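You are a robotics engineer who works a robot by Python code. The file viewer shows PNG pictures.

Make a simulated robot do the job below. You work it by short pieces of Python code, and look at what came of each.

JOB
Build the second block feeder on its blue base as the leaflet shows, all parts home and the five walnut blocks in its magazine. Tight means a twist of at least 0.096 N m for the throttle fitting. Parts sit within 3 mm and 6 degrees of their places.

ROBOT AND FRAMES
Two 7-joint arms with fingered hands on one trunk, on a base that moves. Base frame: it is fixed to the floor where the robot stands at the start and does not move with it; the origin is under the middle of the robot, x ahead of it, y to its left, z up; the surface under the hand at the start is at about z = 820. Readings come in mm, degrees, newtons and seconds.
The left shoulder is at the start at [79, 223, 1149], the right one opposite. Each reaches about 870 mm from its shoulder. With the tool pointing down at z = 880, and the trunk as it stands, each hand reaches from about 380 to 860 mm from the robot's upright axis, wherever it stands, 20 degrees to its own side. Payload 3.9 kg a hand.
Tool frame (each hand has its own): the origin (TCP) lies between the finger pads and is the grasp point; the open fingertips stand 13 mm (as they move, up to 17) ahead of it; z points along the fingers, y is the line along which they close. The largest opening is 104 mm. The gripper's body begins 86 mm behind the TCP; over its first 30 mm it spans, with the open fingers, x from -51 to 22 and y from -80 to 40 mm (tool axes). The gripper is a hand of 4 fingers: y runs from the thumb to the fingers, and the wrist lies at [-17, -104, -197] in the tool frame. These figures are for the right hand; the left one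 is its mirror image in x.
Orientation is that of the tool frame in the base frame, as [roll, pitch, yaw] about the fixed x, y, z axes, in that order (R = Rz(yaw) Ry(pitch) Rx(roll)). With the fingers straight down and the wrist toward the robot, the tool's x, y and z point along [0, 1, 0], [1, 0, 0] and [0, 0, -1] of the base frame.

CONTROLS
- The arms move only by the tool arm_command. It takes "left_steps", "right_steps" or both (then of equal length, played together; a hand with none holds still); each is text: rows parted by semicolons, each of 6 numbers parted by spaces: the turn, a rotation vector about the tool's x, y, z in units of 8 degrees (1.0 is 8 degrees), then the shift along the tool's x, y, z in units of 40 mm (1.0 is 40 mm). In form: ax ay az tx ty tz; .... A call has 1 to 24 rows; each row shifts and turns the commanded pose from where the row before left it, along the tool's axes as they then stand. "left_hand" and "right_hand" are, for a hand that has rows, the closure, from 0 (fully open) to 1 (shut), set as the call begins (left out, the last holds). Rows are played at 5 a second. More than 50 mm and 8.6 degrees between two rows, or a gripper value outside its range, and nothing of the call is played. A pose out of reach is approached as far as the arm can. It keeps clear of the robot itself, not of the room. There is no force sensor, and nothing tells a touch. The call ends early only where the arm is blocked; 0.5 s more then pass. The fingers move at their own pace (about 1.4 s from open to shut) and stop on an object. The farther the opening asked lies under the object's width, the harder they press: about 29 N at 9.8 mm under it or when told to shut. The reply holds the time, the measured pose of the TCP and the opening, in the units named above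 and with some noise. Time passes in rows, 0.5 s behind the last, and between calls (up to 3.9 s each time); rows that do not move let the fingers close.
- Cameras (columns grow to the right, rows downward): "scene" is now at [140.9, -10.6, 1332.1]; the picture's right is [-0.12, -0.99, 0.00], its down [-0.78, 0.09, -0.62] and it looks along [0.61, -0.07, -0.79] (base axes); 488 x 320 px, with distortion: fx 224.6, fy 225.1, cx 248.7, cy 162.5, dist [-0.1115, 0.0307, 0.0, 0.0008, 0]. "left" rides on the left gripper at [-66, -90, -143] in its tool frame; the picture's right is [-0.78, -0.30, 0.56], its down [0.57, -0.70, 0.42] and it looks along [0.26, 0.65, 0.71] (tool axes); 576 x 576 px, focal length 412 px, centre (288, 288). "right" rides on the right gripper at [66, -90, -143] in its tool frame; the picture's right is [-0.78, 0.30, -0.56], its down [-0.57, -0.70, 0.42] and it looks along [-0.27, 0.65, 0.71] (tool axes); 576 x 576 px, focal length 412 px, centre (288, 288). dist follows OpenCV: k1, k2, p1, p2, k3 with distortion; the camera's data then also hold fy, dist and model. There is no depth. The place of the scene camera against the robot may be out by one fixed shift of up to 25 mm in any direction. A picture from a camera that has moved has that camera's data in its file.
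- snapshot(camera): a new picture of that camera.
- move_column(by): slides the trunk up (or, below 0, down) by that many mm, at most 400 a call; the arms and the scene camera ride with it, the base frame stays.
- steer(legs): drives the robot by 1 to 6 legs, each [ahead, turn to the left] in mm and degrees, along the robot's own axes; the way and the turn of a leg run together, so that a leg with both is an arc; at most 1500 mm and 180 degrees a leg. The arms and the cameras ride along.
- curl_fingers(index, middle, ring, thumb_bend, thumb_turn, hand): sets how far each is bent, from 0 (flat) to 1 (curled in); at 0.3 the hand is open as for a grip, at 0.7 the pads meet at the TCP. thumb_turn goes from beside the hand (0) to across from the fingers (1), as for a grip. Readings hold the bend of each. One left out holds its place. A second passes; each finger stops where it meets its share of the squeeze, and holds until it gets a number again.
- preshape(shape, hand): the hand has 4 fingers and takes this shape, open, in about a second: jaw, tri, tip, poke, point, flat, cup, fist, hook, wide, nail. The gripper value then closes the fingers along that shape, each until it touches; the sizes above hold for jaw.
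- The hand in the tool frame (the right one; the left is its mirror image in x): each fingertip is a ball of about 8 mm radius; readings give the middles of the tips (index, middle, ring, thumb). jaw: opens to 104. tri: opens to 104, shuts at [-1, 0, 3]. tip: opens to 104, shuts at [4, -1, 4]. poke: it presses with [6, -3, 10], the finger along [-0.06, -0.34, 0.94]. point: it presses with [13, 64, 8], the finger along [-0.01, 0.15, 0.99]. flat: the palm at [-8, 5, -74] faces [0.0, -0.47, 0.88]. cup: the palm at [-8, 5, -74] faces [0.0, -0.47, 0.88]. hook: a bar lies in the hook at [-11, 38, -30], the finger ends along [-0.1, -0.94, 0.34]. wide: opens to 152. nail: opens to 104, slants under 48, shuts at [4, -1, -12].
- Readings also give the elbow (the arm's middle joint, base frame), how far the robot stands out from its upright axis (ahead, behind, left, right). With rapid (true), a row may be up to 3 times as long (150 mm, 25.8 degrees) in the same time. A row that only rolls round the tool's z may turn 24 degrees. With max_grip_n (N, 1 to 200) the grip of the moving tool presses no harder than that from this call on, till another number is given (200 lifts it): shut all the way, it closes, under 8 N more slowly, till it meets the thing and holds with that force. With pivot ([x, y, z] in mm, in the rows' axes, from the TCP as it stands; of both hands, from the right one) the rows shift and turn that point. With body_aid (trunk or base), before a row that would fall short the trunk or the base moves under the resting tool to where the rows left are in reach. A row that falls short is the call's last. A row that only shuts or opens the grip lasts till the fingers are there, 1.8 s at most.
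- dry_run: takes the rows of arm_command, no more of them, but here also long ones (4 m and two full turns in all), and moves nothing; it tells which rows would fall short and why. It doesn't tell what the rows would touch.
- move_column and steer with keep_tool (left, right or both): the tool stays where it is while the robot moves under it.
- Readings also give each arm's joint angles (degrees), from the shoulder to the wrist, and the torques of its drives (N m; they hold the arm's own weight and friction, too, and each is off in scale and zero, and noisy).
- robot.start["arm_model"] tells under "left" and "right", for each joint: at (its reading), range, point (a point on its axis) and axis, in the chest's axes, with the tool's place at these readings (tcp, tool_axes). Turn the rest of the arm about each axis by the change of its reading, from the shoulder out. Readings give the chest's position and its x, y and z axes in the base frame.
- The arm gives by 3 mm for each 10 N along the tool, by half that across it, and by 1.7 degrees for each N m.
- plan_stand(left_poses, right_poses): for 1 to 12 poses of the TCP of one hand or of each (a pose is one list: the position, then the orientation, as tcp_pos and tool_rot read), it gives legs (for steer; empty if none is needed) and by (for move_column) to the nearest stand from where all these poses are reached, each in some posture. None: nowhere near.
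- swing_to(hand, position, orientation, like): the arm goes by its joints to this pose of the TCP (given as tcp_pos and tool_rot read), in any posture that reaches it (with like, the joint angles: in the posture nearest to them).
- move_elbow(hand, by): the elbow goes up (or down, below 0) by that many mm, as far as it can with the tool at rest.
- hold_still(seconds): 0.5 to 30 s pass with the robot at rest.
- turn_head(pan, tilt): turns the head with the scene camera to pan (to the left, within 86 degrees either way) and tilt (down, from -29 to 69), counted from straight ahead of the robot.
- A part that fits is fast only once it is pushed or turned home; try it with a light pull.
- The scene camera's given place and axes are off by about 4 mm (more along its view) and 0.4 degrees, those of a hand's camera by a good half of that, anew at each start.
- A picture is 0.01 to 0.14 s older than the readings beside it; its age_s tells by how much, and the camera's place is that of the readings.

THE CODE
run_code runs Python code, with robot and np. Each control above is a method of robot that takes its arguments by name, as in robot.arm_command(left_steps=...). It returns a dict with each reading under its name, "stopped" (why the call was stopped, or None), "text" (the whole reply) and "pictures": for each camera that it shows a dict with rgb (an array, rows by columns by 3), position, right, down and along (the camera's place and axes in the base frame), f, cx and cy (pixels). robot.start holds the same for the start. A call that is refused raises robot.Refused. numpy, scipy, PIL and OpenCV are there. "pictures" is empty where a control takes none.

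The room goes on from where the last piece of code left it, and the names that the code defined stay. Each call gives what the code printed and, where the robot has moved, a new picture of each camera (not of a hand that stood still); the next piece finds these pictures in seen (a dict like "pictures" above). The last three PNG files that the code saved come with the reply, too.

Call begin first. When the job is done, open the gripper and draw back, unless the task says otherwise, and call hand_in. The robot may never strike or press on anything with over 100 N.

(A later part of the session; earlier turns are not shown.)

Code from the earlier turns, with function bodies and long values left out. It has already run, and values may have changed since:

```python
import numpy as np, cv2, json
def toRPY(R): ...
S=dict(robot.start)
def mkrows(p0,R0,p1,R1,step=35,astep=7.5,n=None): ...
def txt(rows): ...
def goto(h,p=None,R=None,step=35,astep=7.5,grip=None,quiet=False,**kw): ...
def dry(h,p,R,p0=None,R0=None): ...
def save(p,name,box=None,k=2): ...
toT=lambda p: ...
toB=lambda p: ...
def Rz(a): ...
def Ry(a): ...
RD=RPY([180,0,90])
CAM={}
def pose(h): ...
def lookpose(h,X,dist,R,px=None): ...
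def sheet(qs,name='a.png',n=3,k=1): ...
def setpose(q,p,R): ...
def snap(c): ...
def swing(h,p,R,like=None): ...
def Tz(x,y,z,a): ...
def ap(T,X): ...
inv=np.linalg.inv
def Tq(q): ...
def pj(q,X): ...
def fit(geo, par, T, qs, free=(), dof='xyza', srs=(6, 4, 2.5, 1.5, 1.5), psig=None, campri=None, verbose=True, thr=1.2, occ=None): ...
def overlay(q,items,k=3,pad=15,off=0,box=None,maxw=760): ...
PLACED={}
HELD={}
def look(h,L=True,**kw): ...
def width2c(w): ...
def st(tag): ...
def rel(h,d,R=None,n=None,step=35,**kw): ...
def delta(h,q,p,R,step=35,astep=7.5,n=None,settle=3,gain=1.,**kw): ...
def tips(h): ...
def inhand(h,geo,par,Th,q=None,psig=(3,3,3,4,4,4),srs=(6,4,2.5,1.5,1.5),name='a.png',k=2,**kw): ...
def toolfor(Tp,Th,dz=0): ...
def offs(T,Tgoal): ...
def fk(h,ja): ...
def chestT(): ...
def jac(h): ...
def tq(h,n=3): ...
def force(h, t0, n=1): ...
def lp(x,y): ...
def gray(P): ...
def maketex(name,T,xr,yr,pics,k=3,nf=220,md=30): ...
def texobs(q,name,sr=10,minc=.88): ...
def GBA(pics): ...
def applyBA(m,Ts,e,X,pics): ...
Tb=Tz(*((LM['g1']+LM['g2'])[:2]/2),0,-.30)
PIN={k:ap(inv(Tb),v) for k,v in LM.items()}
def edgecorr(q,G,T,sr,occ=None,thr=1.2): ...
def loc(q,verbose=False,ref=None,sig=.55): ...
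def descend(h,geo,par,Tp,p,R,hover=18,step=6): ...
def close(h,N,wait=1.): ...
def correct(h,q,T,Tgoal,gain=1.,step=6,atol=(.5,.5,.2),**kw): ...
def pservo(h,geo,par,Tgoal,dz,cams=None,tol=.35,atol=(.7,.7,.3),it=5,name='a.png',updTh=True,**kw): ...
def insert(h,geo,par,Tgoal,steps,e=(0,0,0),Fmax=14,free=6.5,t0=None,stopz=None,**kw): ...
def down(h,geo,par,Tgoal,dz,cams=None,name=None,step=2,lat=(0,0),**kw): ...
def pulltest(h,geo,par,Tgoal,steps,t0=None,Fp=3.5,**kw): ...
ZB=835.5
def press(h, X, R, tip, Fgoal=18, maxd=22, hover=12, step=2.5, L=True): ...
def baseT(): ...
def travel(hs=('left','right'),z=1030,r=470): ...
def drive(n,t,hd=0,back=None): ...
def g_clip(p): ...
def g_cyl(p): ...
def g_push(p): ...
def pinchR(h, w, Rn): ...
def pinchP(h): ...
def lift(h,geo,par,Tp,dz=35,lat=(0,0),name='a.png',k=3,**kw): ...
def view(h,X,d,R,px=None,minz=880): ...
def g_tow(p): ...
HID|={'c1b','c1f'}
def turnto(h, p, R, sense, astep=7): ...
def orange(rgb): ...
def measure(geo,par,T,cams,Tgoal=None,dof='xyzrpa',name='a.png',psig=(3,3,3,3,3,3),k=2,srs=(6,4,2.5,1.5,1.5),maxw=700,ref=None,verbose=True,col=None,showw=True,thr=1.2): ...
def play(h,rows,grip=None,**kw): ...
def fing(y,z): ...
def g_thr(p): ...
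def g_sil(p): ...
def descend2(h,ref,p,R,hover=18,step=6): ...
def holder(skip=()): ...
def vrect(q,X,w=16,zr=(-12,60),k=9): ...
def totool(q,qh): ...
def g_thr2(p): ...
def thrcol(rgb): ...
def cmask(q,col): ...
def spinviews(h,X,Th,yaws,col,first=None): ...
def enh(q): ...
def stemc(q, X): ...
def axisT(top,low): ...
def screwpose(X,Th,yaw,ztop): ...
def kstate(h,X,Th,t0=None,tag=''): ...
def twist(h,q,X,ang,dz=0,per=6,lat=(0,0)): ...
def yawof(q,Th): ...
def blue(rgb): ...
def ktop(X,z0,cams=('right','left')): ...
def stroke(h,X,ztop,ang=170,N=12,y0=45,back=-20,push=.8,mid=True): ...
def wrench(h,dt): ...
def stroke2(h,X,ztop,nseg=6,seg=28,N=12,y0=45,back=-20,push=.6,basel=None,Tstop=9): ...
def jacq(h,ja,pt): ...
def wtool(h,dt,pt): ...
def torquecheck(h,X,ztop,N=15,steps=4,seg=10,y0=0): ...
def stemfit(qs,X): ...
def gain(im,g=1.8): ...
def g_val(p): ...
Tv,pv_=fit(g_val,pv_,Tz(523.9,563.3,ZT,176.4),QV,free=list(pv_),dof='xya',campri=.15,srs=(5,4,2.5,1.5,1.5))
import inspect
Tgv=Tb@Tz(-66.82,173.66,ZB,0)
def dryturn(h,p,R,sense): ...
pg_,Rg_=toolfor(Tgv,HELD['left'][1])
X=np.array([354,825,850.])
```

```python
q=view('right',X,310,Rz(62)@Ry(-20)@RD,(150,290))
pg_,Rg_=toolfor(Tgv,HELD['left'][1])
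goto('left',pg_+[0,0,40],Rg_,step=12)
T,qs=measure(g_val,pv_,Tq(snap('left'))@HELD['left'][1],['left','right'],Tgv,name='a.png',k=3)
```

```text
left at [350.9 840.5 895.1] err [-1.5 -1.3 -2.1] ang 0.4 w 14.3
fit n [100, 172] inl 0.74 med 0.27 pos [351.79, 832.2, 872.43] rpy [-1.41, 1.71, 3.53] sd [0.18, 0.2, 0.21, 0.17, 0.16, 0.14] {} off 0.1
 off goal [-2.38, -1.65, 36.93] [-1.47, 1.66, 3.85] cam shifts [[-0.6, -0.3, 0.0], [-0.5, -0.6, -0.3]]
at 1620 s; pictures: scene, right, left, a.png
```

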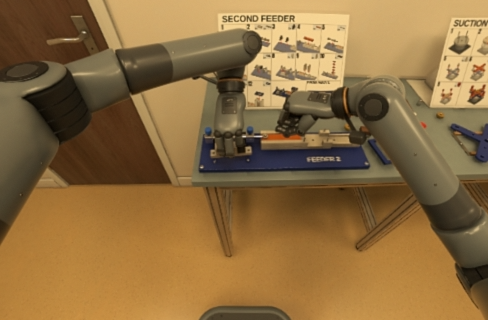

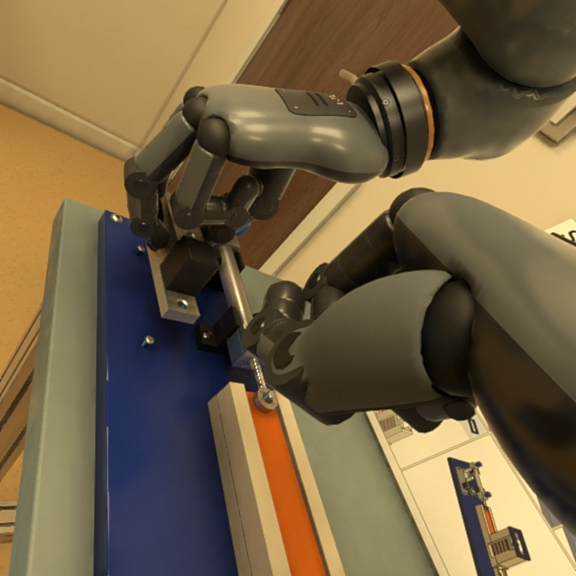

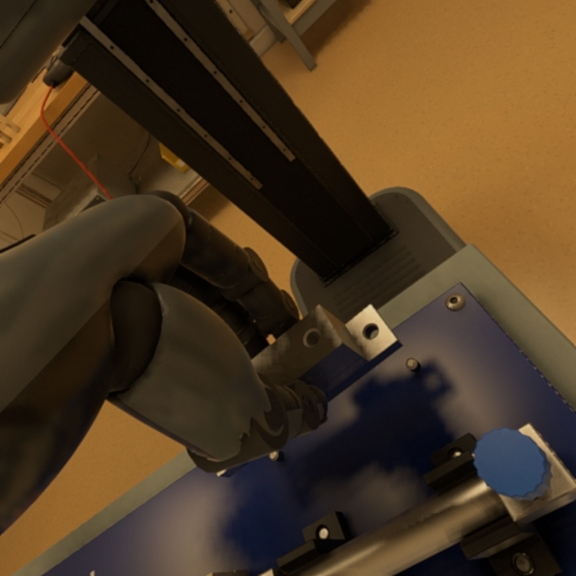

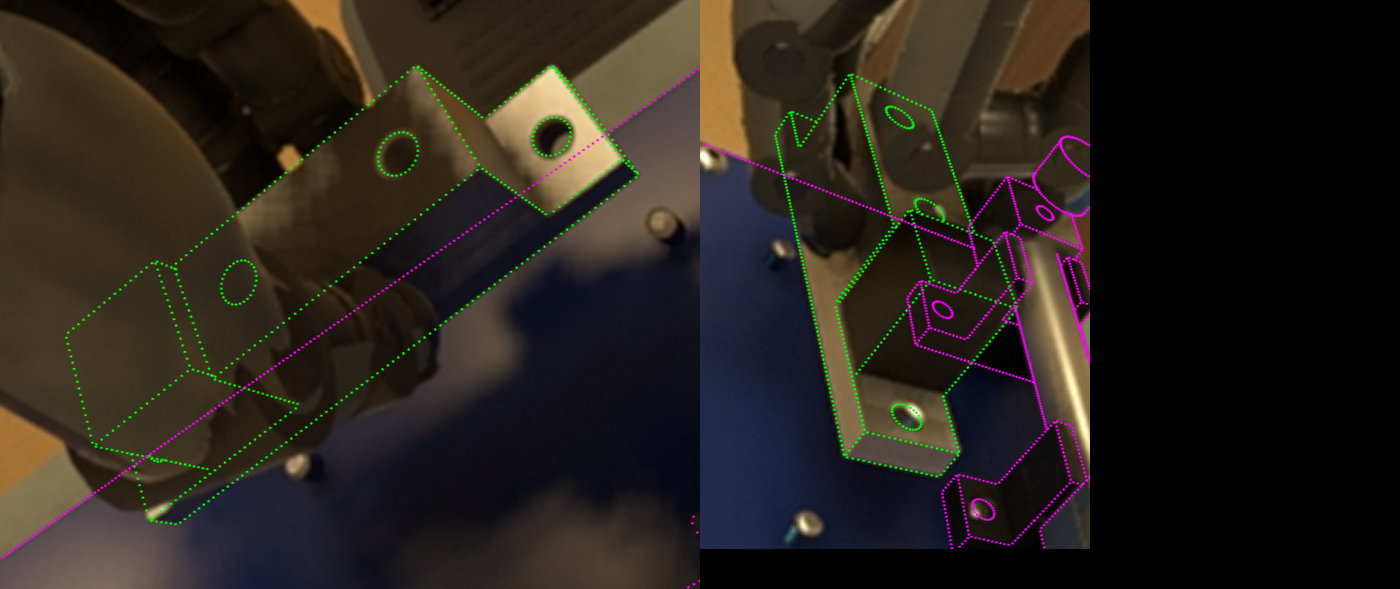

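```python
T,qs=pservo('left',g_val,pv_,Tgv,25,it=2,name=None,k=3)
T,qs=pservo('left',g_val,pv_,Tgv,10,it=5,name='a.png',k=3,atol=(.5,.7,.3))
tips('left');print(HELD['left'][1][:3,3].round(1))
```

```text
part 0 [-2.36, -1.62, 11.92] [-1.43, 1.67, 3.84]
 part 1 [0.64, -0.21, 0.71] [0.7, -0.99, -3.29]
 part 2 [0.74, -0.12, 1.07] [0.68, -0.43, -1.51]
 part 0 [0.72, -0.11, 16.04] [0.68, -0.44, -1.5]
 part 1 [0.17, 0.43, -0.6] [0.32, -0.13, -0.02]
 part 2 [0.19, 0.29, -0.47] [0.34, -0.17, -0.01]
left w 13.7 [[-8.3, 14.5, 3.7], [11.0, 14.2, 2.8], [30.2, -4.9, -64.4], [0.1, -18.2, 2.2]] [0.66, 0.67, 1.0, 0.62, 1.0]
[ 7.5 -2.2 22.8]
at 1625 s; pictures: scene, left, a.png
```

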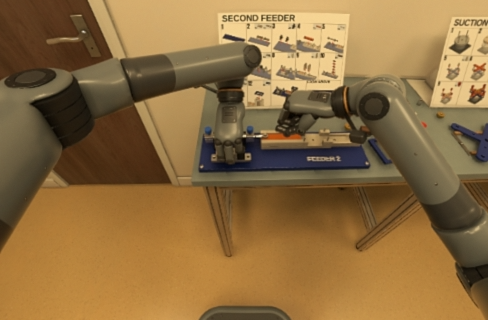

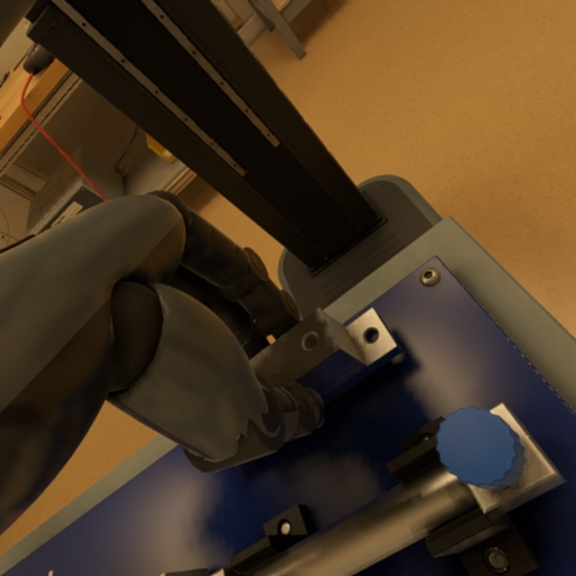

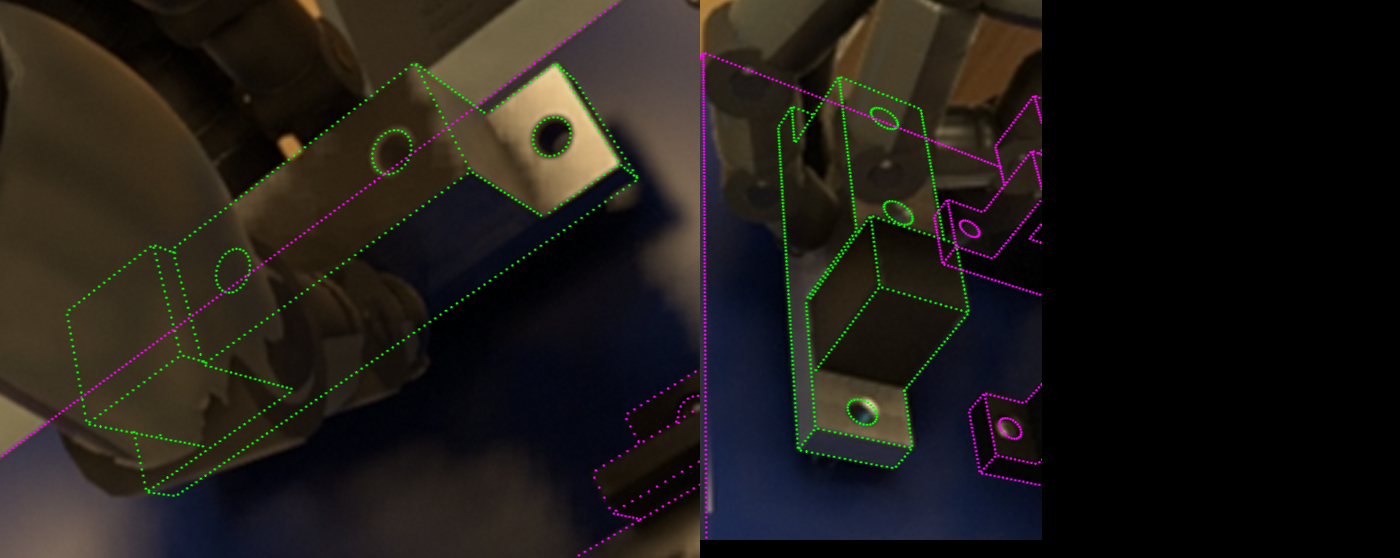

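```python
HID|={'v1','v2'}
T,e,a=insert('left',g_val,pv_,Tgv,[2,2,2,2,2,2,2,2,2,2,2],e=(.19,.29,9.5),Fmax=16,name='a.png',k=3)
tips('left')
```

```text
down 2 off [-0.2, 0.1, 7.4] [-0.2, -0.2, 0.1] slip [0.0, -0.1, 0.2] z 865.3   F [-0.3 -0.5 -0.7]
 down 2 off [-0.3, 0.1, 6.7] [-0.8, -0.1, 0.5] slip [-0.2, -0.1, -0.2] z 864.8   F [ 0.4 -0.4 -2. ]
 down 2 off [-0.1, 0.2, 5.9] [0.0, -0.3, 0.7] slip [0.1, 0.2, 0.1] z 863.9   F [-0.  -0.2 -4.4]
 down 2 off [0.1, 0.2, 5.6] [-0.1, -0.6, 0.6] slip [-0.1, -0.1, 0.2] z 863.4   F [ 0.3 -1.4 -7.6]
 down 2 off [0.1, -0.0, 4.5] [-1.4, -0.3, 0.5] slip [-0.2, -0.4, 0.1] z 862.2   F [ 0.6 -3.5 -8.1]
 down 2 off [0.1, 0.0, 3.6] [-2.3, -0.2, 0.4] slip [-0.1, -0.2, 0.2] z 861.1   F [  0.9  -3.8 -11.1]
 down 2 off [-0.0, -0.2, 3.0] [-3.3, -0.1, 0.5] slip [-0.1, -0.3, 0.2] z 860.2   F [  0.7  -6.2 -13.8]
 down 2 off [-0.0, -0.0, 2.9] [-3.2, 0.2, 0.4] slip [-0.0, 0.1, 0.4] z 859.7   F [  0.6  -6.7 -17.9]
left w 13.9 [[-8.3, 14.5, 3.7], [11.0, 14.2, 2.8], [30.2, -4.9, -64.4], [0.1, -18.3, 2.5]] [0.66, 0.67, 1.0, 0.62, 1.0]
at 1638 s; pictures: scene, left, a.png
```

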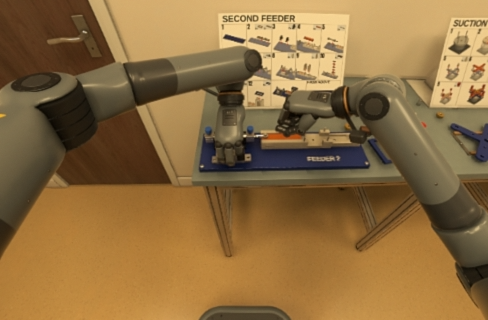

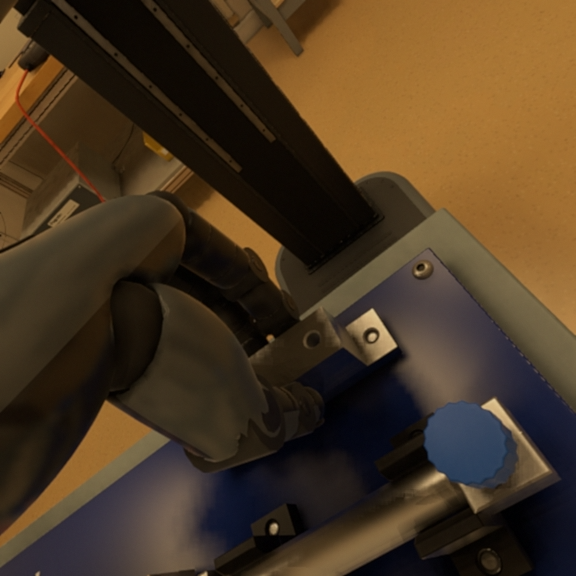

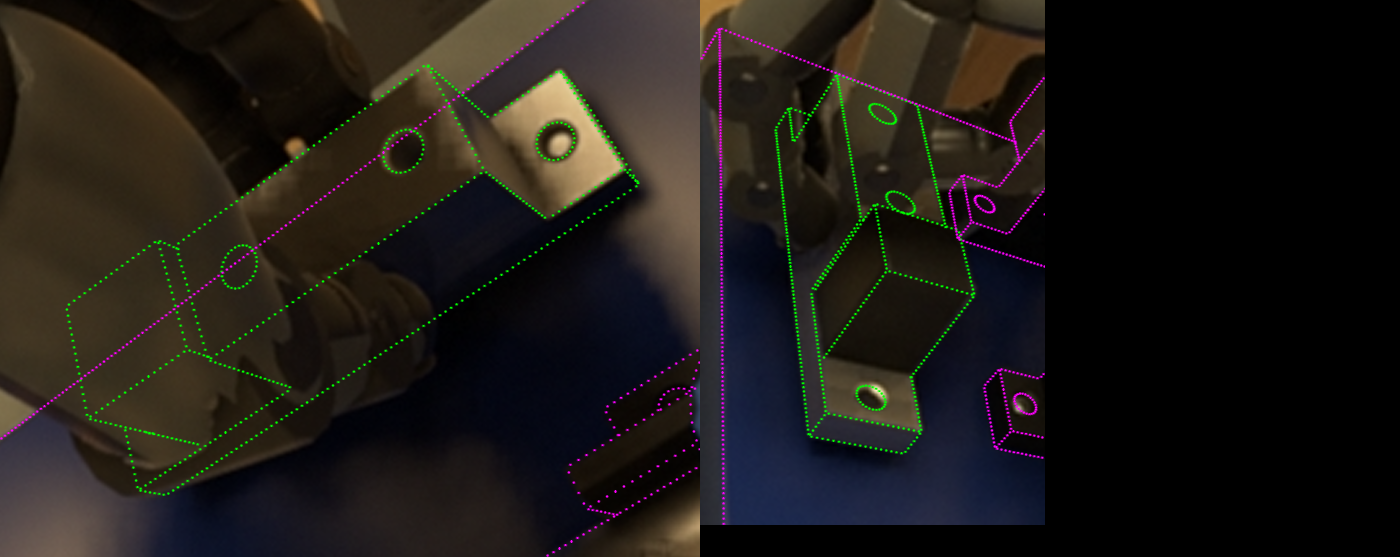

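```python
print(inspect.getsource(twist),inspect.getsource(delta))
t0=insert.t0
for dz in (-4,-3):
    T,e,a=down('left',g_val,pv_,Tgv,dz,name='a.png',k=4);print(force('left',t0,2))
q=look('right');c=pj(q,ap(T,[[0,-46,7.9]]))[0]
im=overlay(q,[(g_val(pv_),T),(dict(box=[],cyl=[(2,-66.84,127.69,835.5,841.2,2.45)],circ=[]),Tb)],k=10,box=(int(c[0]-35),int(c[1]-35),int(c[0]+35),int(c[1]+35)),maxw=700);save(im,'b.png',k=1)
```

```text
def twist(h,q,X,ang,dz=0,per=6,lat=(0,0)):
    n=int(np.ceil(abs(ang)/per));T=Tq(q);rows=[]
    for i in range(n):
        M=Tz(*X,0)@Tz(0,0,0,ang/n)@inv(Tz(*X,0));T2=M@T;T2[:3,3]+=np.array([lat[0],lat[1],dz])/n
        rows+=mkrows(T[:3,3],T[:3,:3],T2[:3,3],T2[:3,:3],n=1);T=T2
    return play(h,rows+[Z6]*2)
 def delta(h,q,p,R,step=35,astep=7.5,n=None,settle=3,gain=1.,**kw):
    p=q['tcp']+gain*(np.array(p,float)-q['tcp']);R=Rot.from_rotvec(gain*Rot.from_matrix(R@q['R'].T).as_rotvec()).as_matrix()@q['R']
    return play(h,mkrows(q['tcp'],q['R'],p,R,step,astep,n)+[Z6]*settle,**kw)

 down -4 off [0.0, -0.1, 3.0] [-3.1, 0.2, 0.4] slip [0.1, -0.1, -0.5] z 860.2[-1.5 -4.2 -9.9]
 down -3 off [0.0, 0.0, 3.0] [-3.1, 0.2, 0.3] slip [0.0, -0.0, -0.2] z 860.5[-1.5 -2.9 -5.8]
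at 1641 s; pictures: scene, a.png, b.png
```

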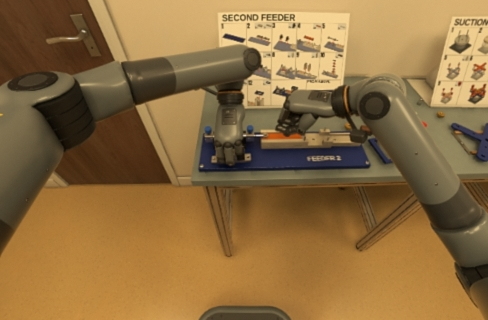

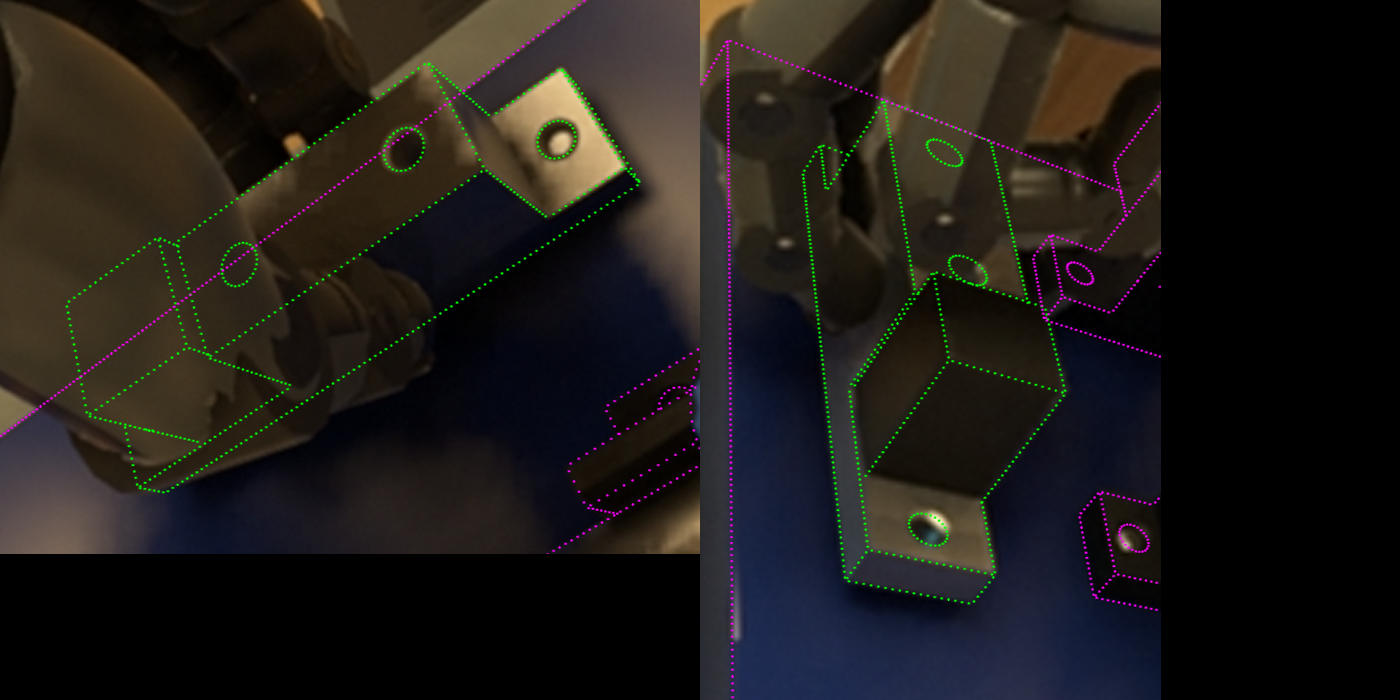

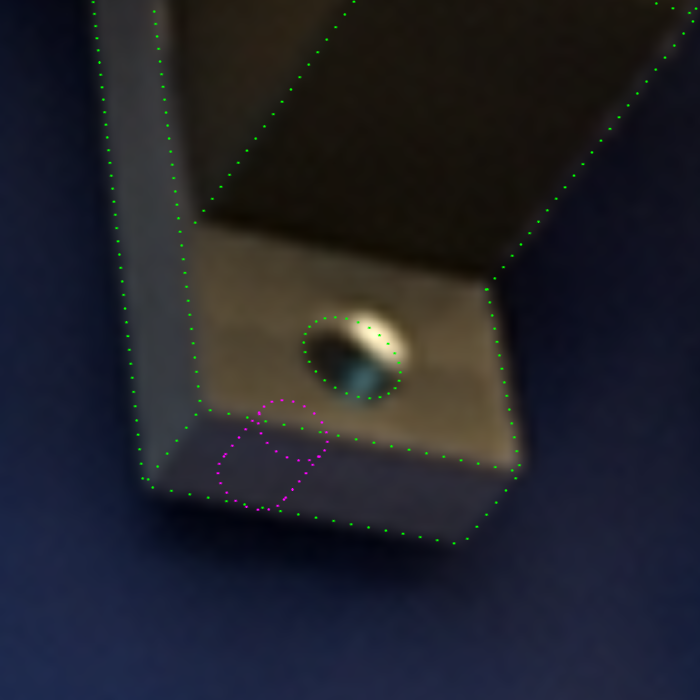

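```python
Xv1=ap(Tb,PIN['v1'])
for i in range(5):
    twist('left',snap('left'),Xv1,-.6)
    T,qs=measure(g_val,pv_,Tq(snap('left'))@HELD['left'][1],['left','right'],None,name='a.png',k=3,verbose=False)
    e,a=offs(T,Tgv);print(e.round(2),a.round(2),'hole2',(ap(inv(Tgv)@T,[0,-46,0])-[0,-46,0]).round(2),'hole1',(ap(inv(Tgv)@T,[0,46,0])-[0,46,0]).round(2),force('left',t0,2))
    if a[0]>-2.2 or a[2]<-.9: break
```

```text
[ 0.  -0.   2.9] [-3.2 -0.3  0.5] hole2 [0.4 0.1 5.4] hole1 [-0.3 -0.1  0.3] [-2.4 -2.4 -6.6]
[-0.1 -0.2  3. ] [-3.3 -0.2  0.3] hole2 [ 0.2 -0.1  5.7] hole1 [-0.4 -0.3  0.4] [-3.9 -2.7 -6.5]
[0.  0.1 3. ] [-3.  -0.5  0.5] hole2 [0.3 0.1 5.4] hole1 [-0.3  0.   0.7] [-4.1 -2.5 -6.9]
[-0.1 -0.2  3. ] [-3.3 -0.6  0.4] hole2 [ 0.2 -0.1  5.6] hole1 [-0.4 -0.3  0.3] [-4.4 -2.  -4.8]
[-0.1 -0.2  3. ] [-3.3 -0.9  0.5] hole2 [ 0.2 -0.1  5.7] hole1 [-0.5 -0.3  0.4] [-5.8 -2.3 -6. ]
at 1647 s; pictures: scene, a.png
```

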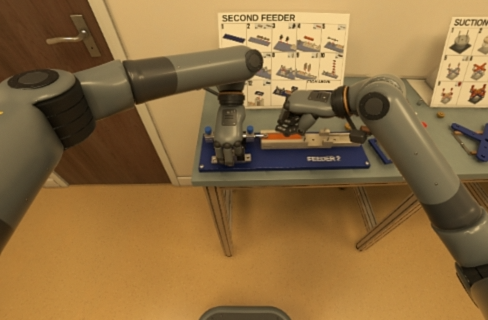

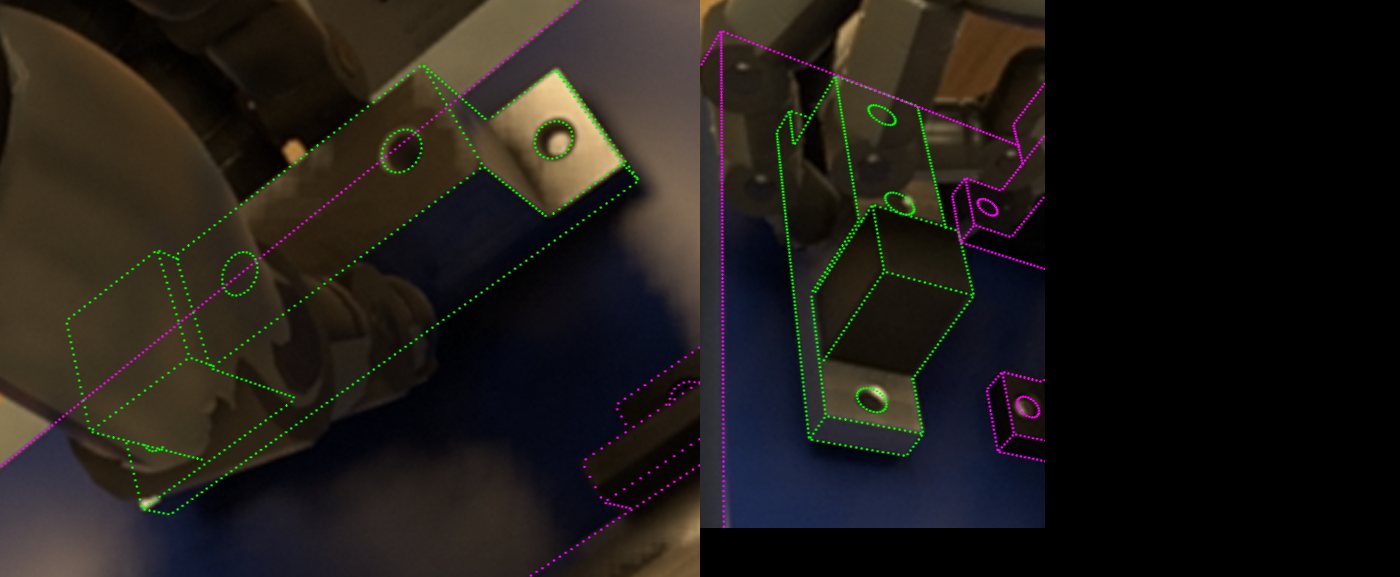

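```python
def vstate(name='a.png'):
    T,qs=measure(g_val,pv_,Tq(snap('left'))@HELD['left'][1],['left','right'],None,name=name,k=3,verbose=False)
    qh=qs[0];setpose(qh,qh['tcp']+fit.off[0],qh['R']);HELD['left']=(g_val(pv_),inv(Tq(qh))@T)
    e,a=offs(T,Tgv);print(e.round(2),a.round(2),'hole2',(ap(inv(Tgv)@T,[0,-46,0])-[0,-46,0]).round(2),'hole1',(ap(inv(Tgv)@T,[0,46,0])-[0,46,0]).round(2),force('left',t0,2));return T,e,a
twist('left',snap('left'),Xv1,2.2);T,e,a=vstate()
for i in range(4):
    rel('left',[0,0,1.5],step=2);T,e,a=vstate()
    if ap(inv(Tgv)@T,[0,-46,0])[2]>6.3: break
```

```text
[-0.1 -0.2  3.1] [-3.3 -0.6  0.4] hole2 [ 0.2 -0.2  5.7] hole1 [-0.4 -0.3  0.5] [-2.9 -2.6 -4.6]
[-0.2 -0.4  3. ] [-3.5 -0.6  0.5] hole2 [ 0.1 -0.3  5.8] hole1 [-0.6 -0.5  0.2] [-2.5 -2.2 -2.1]
[-0.2 -0.4  3. ] [-3.5 -0.5  0.4] hole2 [ 0.1 -0.3  5.8] hole1 [-0.5 -0.5  0.3] [-2.4 -1.8 -0.3]
[-0.1 -0.2  3. ] [-3.2 -0.5  0.5] hole2 [ 0.3 -0.1  5.6] hole1 [-0.5 -0.2  0.5] [-2.1 -1.7  3.7]
[-0.1 -0.1  4.4] [-1.8 -0.8  0.5] hole2 [ 0.2 -0.1  5.8] hole1 [-0.5 -0.1  3. ] [-2.2 -1.4  3.7]
at 1652 s; pictures: scene, a.png
```

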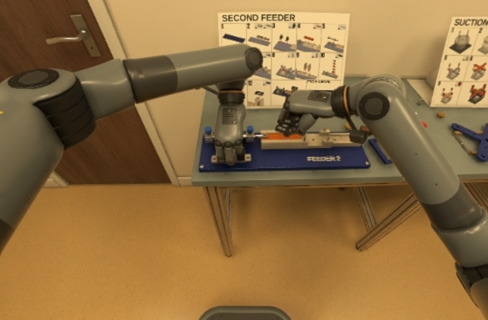

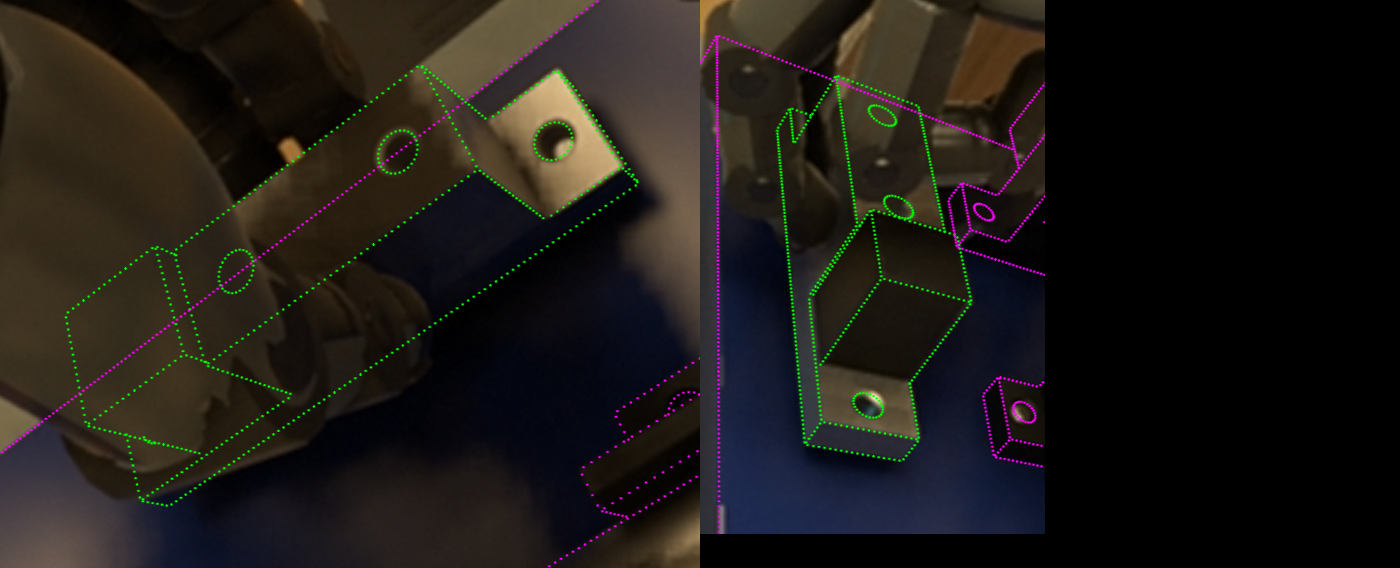

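```python
Tstuck=T.copy();qstuck=look('right')
rel('left',[0,0,8],step=2);T,e,a=vstate(None)
rel('left',[0,0,16],step=5);T,e,a=vstate(None)
ims=[]
for h in ['right','left']:
  q=look(h)
  for pn in ['v2','v1']:
    P=PIN[pn];c=pj(q,ap(Tb,[P]))[0]
    im=overlay(q,[(dict(box=[],cyl=[(2,P[0],P[1],835.5,841.2,2.45)],circ=[]),Tb)],k=12,box=(int(c[0]-15),int(c[1]-15),int(c[0]+15),int(c[1]+15)),maxw=700);ims.append(im)
  print(q['d'])
sheet(ims,'a.png',n=4)
```

```text
[-1.   0.1 14.2] [-0.5 -0.7 -0.9] hole2 [-1.7  0.1 14.6] hole1 [-0.3  0.1 13.8] [ 0.1 -0.   0. ]
[-1.6 -0.1 30.7] [-0.7 -0.6 -0.7] hole2 [-2.1 -0.1 31.2] hole1 [-1.1 -0.1 30.1] [ 0.  -0.3  0.7]
[-0.7 -0.5  0.3]
[-1.2 -0.6  0.3]
at 1656 s; pictures: scene, left, a.png
```

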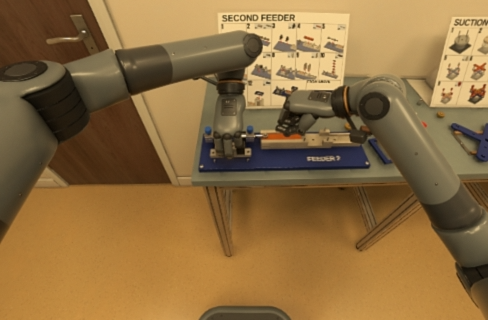

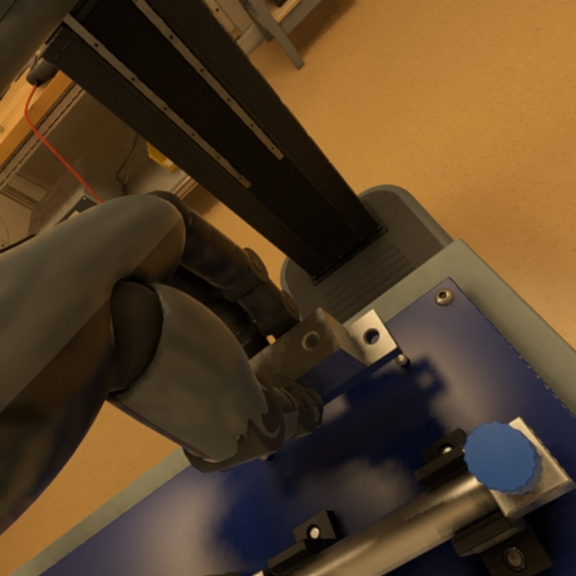

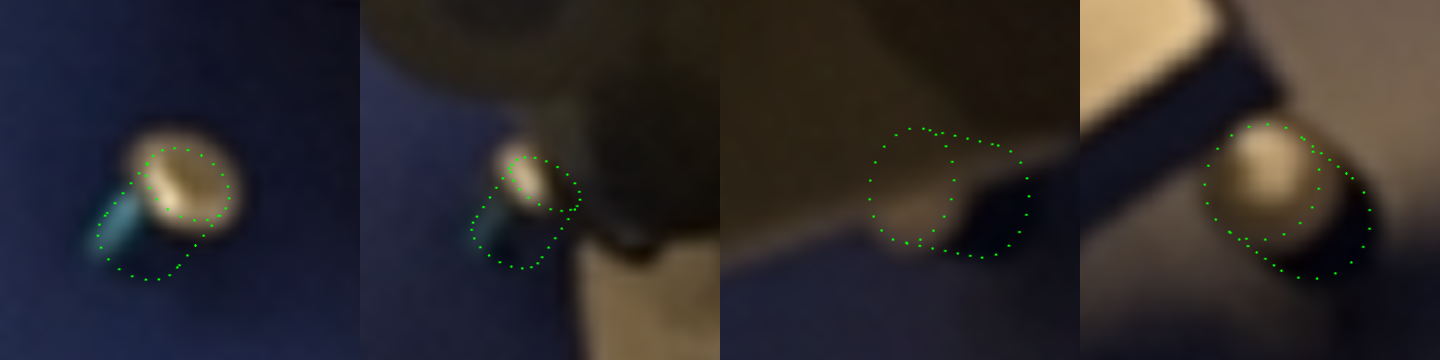

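```python
ims=[]
for nm in ['BP','FV','CV','SV']:
    L_=globals()[nm];L_=list(L_.values()) if isinstance(L_,dict) else L_
    for i,q in enumerate(L_):
        if q is None: continue
        P=ap(Tb,[PIN['v1'],PIN['v2']]);uv=pj(q,P)
        if (uv>20).all() and (uv<556).all() and ((P-q['position'])@q['along']>0).all():
            d=(P-q['position'])@q['along'];print(nm,i,uv.round(),d.round(),q['position'].round())
            for pn,c,dd in zip(['v1','v2'],uv,d):
                hw=12*412/dd;Pp=PIN[pn]
                im=overlay(q,[(dict(box=[],cyl=[(2,Pp[0],Pp[1],835.5,841.2,2.45)],circ=[]),Tb)],k=8,box=(int(c[0]-hw),int(c[1]-hw),int(c[0]+hw),int(c[1]+hw)),maxw=700)
                ims.append(cv2.resize(np.array(im),(300,300),interpolation=cv2.INTER_CUBIC))
print(len(ims));sheet(ims[:12],'a.png',n=4)
```

```text
BP 1 [[277. 460.]
 [440. 492.]] [247. 208.] [ 420.  769. 1076.]
BP 5 [[219. 414.]
 [298. 410.]] [441. 405.] [ 384.  618. 1226.]
BP 7 [[244. 389.]
 [403. 360.]] [239. 208.] [ 365.  762. 1058.]
BP 8 [[411. 401.]
 [530. 255.]] [205. 200.] [ 286.  863. 1051.]
BP 15 [[127. 505.]
 [233. 468.]] [281. 249.] [ 323.  627. 1061.]
BP 19 [[127. 505.]
 [233. 468.]] [281. 249.] [ 323.  627. 1061.]
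BP 34 [[148. 469.]
 [197. 529.]] [411. 348.] [ 514.  547. 1133.]
SV 1 [[277. 460.]
 [440. 492.]] [247. 208.] [ 420.  769. 1076.]
SV 5 [[219. 414.]
 [298. 410.]] [441. 405.] [ 384.  618. 1226.]
SV 7 [[244. 389.]
 [403. 360.]] [239. 208.] [ 365.  762. 1058.]
SV 8 [[411. 401.]
 [530. 255.]] [205. 200.] [ 286.  863. 1051.]
SV 20 [[127. 505.]
 [233. 468.]] [281. 249.] [ 323.  627. 1061.]
24
at 1656 s; pictures: a.png
```

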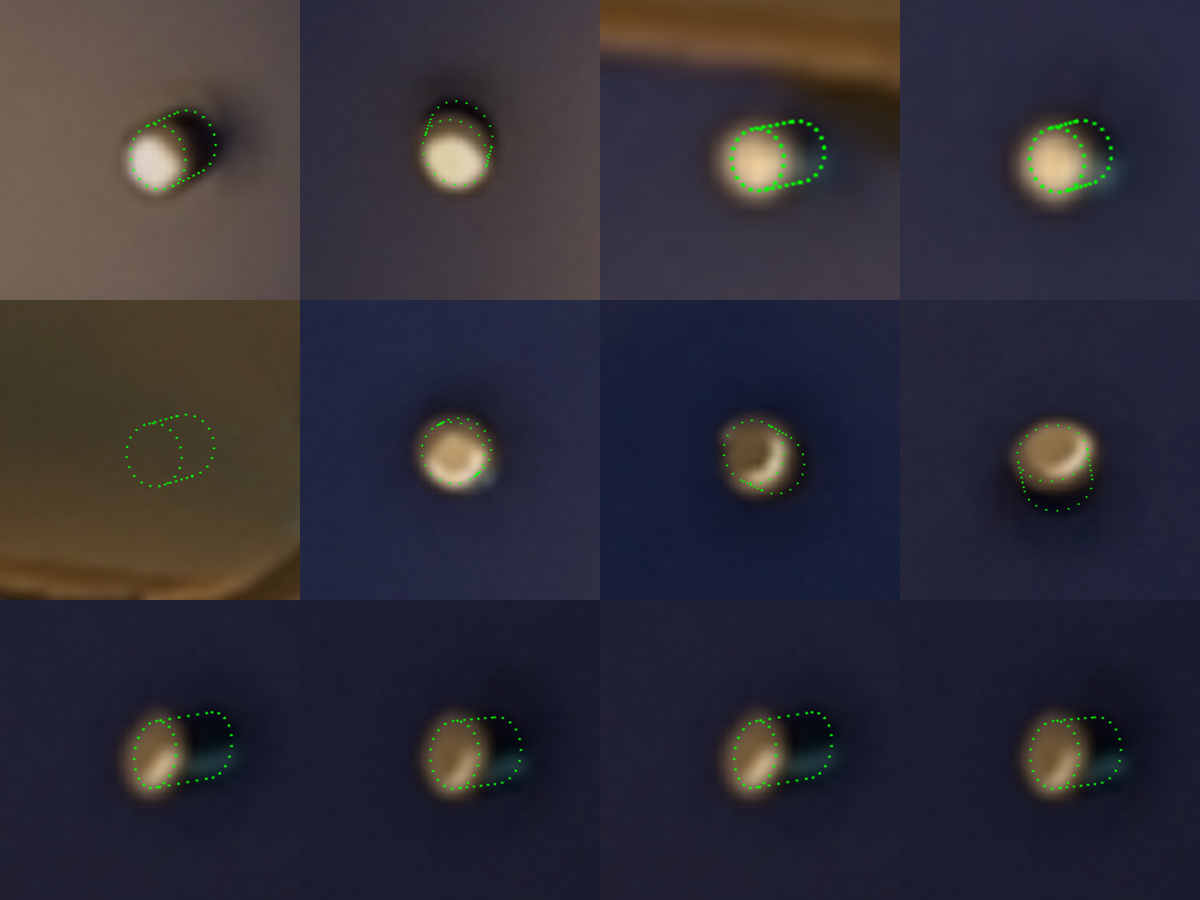

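```python
Tg2=Tgv@Tz(-.38,-.1,0,-.15)
T,qs=pservo('left',g_val,pv_,Tg2,10,it=6,name=None,k=3,atol=(.4,.7,.2),tol=.25)
t0=tq('left',3)
for i in range(7):
    e,a=offs(T,Tg2)
    lat=-.6*e[:2] if e[2]>7.3 else np.zeros(2)
    rel('left',[lat[0],lat[1],-1.5],step=2);T,e,a=vstate()
    if force('left',t0,2)[2]<-6: break
```

```text
part 0 [-0.88, -0.03, 21.17] [-0.69, -0.8, -0.59]
 part 1 [0.48, -0.23, -0.66] [-0.45, 0.08, 0.91]
 part 2 [0.83, 0.11, -1.18] [-0.13, 0.01, 0.3]
 part 3 [0.09, -0.1, -0.71] [-0.15, -0.0, 0.39]
 part 4 [-0.68, -0.18, -0.93] [-0.26, 0.16, -0.16]
 part 5 [-0.56, -0.14, -0.94] [-0.26, 0.12, -0.14]
 part 6 [0.84, -0.16, -0.41] [-0.19, 0.08, -0.25]
[-0.5  0.7  7.9] [-0.3  0.1 -0.3] hole2 [-0.7  0.7  8.2] hole1 [-0.3  0.7  7.6] [ 0.  -0.2  0. ]
[-0.4 -0.1  6.8] [-0.9  0.1 -0.3] hole2 [-0.7 -0.1  7.5] hole1 [-0.1 -0.1  6.1] [ 0.  -0.6 -2.2]
[-0.4 -0.3  6.2] [-1.6  0.2 -0.4] hole2 [-0.7 -0.2  7.5] hole1 [-0.1 -0.3  4.9] [-0.  -1.3 -2.7]
[-0.3 -0.   5.7] [-2.1  0.3 -0.4] hole2 [-0.6  0.   7.3] hole1 [ 0. -0.  4.] [ 0.3 -1.4 -4.7]
[-0.2 -0.   5.1] [-2.6  0.3 -0.4] hole2 [-0.6  0.   7.2] hole1 [ 0.1 -0.1  3. ] [ 0.6 -3.  -6.9]
at 1670 s; pictures: scene, left, a.png
```

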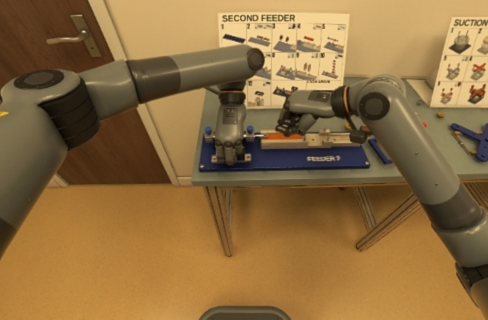

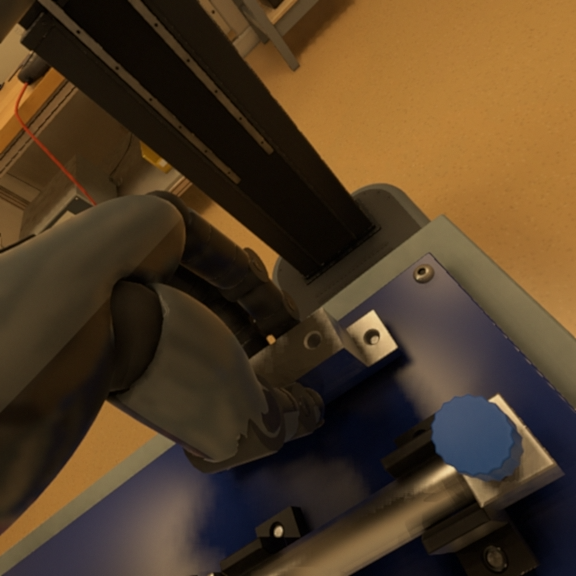

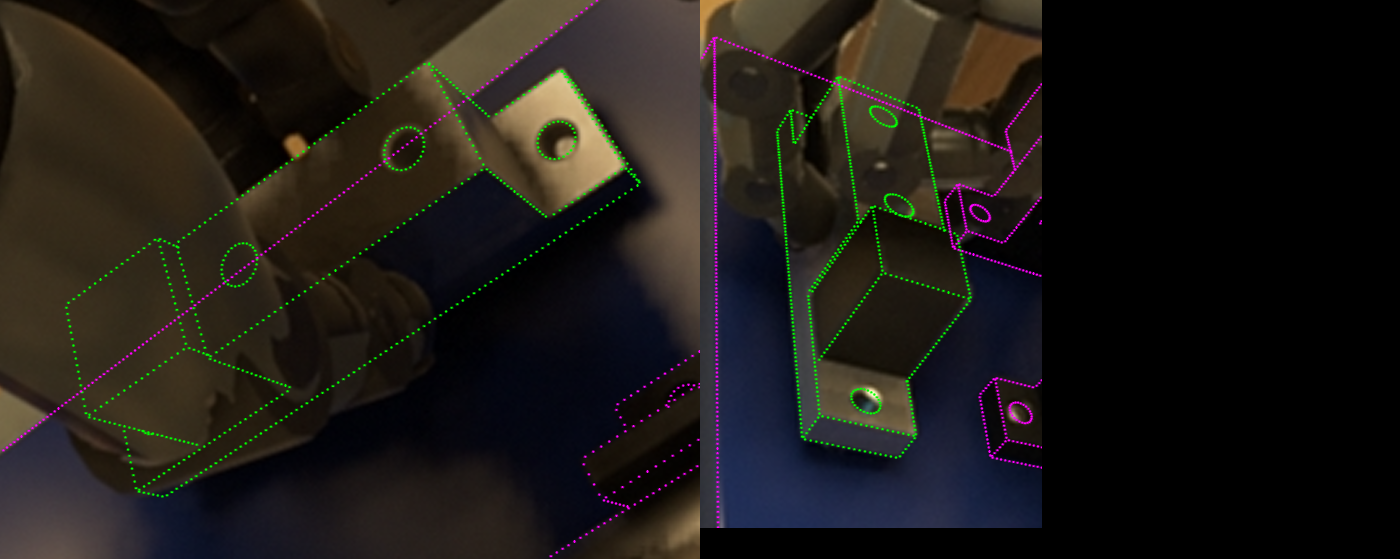

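```python
rel('left',[0,0,1.5],step=2)
for i in range(8):
    twist('left',snap('left'),Xv1,.6);T,e,a=vstate()
    h2=ap(inv(Tgv)@T,[0,-46,0])
    if h2[2]<4.6 or h2[0]>1.3: break
```

```text
[-0.2  0.1  5.1] [-2.5  0.8 -0.5] hole2 [-0.6  0.2  7.1] hole1 [0.2 0.1 3. ] [ 0.4 -2.8 -4.1]
[-0.1  0.3  5.1] [-2.4  1.4 -0.5] hole2 [-0.5  0.3  7. ] hole1 [0.2 0.2 3.2] [ 0.5 -2.4 -4.4]
[-0.3  0.1  4.9] [-2.6  2.  -0.3] hole2 [-0.5  0.2  7. ] hole1 [-0.1  0.1  2.8] [ 2.4 -2.9 -4.5]
[-0.3 -0.1  5. ] [-2.7  2.2 -0.4] hole2 [-0.6 -0.1  7.2] hole1 [-0.1 -0.2  2.8] [ 2.7 -3.3 -4.1]
[-0.4 -0.2  5. ] [-2.9  2.3 -0.3] hole2 [-0.6 -0.1  7.3] hole1 [-0.2 -0.2  2.8] [ 2.5 -3.2 -4.4]
[-0.1  0.   4.9] [-2.6  2.1 -0.1] hole2 [-0.1  0.1  7. ] hole1 [-0.1 -0.   2.8] [ 2.6 -3.2 -3.9]
[ 0.2 -0.2  4.8] [-2.8  2.4  0.4] hole2 [ 0.6 -0.1  7.1] hole1 [-0.2 -0.2  2.6] [ 3.8 -3.2 -3.8]
[ 0.7 -0.1  4.7] [-2.6  2.4  1.1] hole2 [ 1.6 -0.   6.7] hole1 [-0.2 -0.1  2.6] [ 4.6 -3.1 -3.9]
at 1680 s; pictures: scene, left, a.png
```

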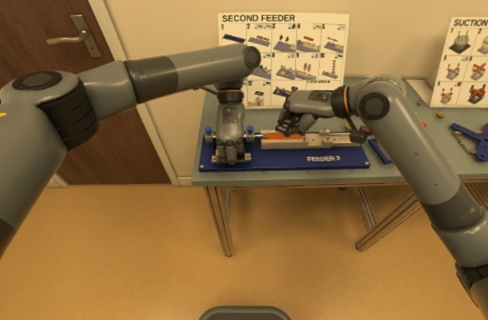

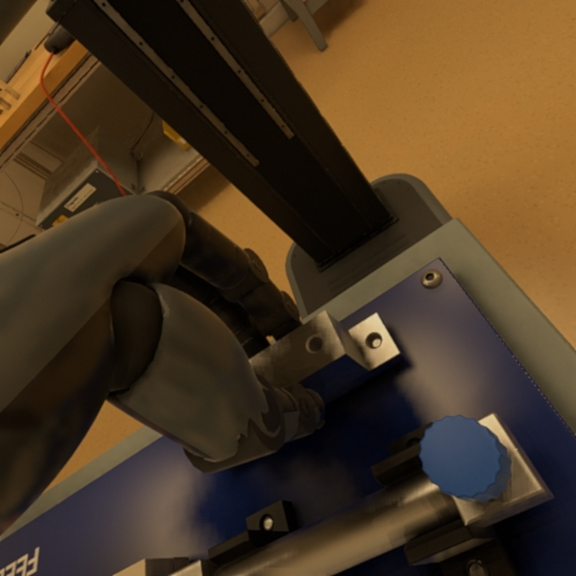

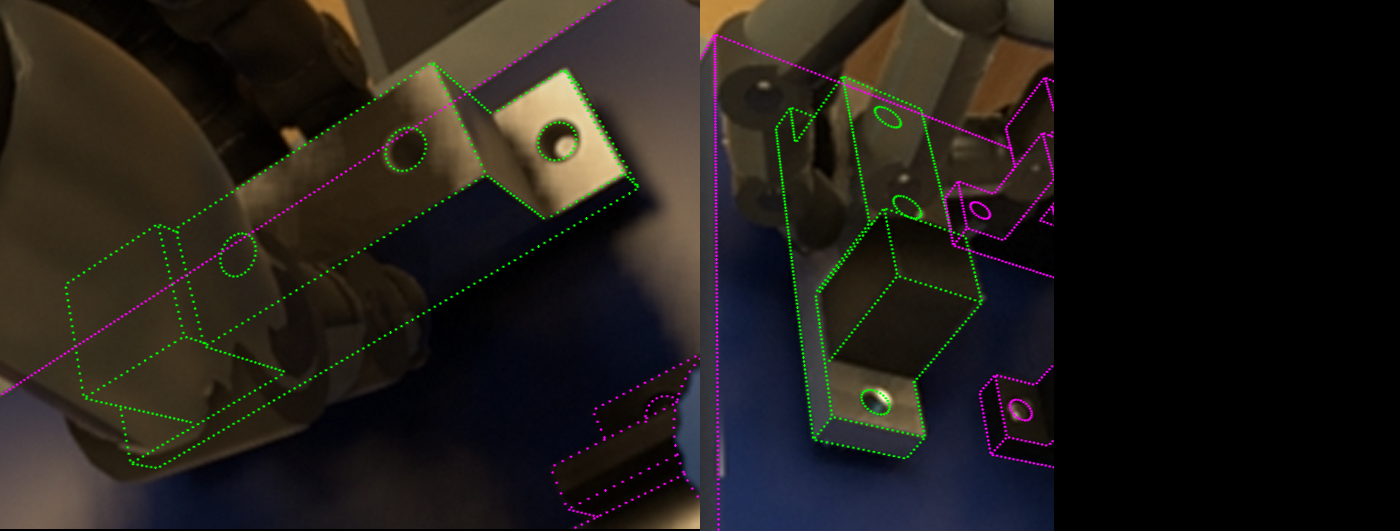

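```python
twist('left',snap('left'),Xv1,-2.4);rel('left',[0,0,2],step=2);T,e,a=vstate(None)
def allpics():
    out={};ids=set()
    for nm,v in list(globals().items()):
        L_=[v] if isinstance(v,dict) and 'rgb' in v else (list(v.values()) if isinstance(v,dict) else v if isinstance(v,(list,tuple)) else [])
        for i,q in enumerate(L_):
            if isinstance(q,dict) and 'rgb' in q and 'tcp' in q and id(q) not in ids and q['rgb'].shape[0]==576: ids.add(id(q));out[(nm,i)]=q
    return out
AP=allpics();ims=[];keep=[]
for k_,q in AP.items():
    P=ap(Tv,[[0,46,7.9],[0,-46,7.9]]);uv=pj(q,P);d=(P-q['position'])@q['along']
    if (uv>20).all() and (uv<556).all() and (d>0).all() and d.max()<340:
        print(len(keep),k_,d.round(),q['position'].round());keep.append(q)
        c=uv.mean(0);hw=70*412/d.mean()
        ims.append(cv2.resize(np.array(overlay(q,[(g_val(pv_),Tv)],k=3,box=np.clip([c[0]-hw,c[1]-hw,c[0]+hw,c[1]+hw],0,576).astype(int),maxw=700)),(400,400),interpolation=cv2.INTER_AREA))
sheet(ims[:12],'a.png',n=4)
```

```text
[ 0.8 -0.3  4.8] [-2.7  1.9  1.1] hole2 [ 1.7 -0.2  6.9] hole1 [-0.1 -0.3  2.7] [ 0.5 -0.4  0.6]
0 ('CALR', 0) [308. 289.] [ 438.  596. 1155.]
1 ('CALR', 1) [310. 262.] [ 413.  651. 1118.]
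2 ('CALR', 2) [302. 280.] [ 526.  598. 1144.]
3 ('CALR', 3) [246. 255.] [ 433.  492. 1074.]
4 ('ALL', 16) [308. 289.] [ 438.  596. 1155.]
5 ('ALL', 17) [310. 262.] [ 413.  651. 1118.]
6 ('ALL', 18) [302. 280.] [ 526.  598. 1144.]
7 ('ALL', 19) [246. 255.] [ 433.  492. 1074.]
8 ('SV', 3) [245. 271.] [ 390.  645. 1088.]
9 ('SV', 4) [276. 301.] [ 342.  533. 1067.]
10 ('SV', 6) [288. 294.] [ 333.  601. 1050.]
11 ('SV', 10) [284. 242.] [ 335.  605. 1052.]
12 ('SV', 20) [244. 279.] [ 323.  627. 1061.]
13 ('GS', 0) [277. 304.] [ 329.  585. 1063.]
14 ('pics', 16) [306. 286.] [ 440.  596. 1153.]
15 ('pics', 17) [309. 261.] [ 414.  653. 1116.]
16 ('pics', 18) [299. 277.] [ 528.  600. 1141.]
17 ('pics', 19) [243. 253.] [ 434.  494. 1072.]
18 ('BP', 38) [306. 286.] [ 439.  596. 1153.]
19 ('BP', 39) [309. 261.] [ 414.  652. 1116.]
20 ('BP', 40) [299. 276.] [ 528.  600. 1140.]
21 ('BP', 41) [243. 253.] [ 434.  493. 1072.]
at 1682 s; pictures: scene, a.png
```

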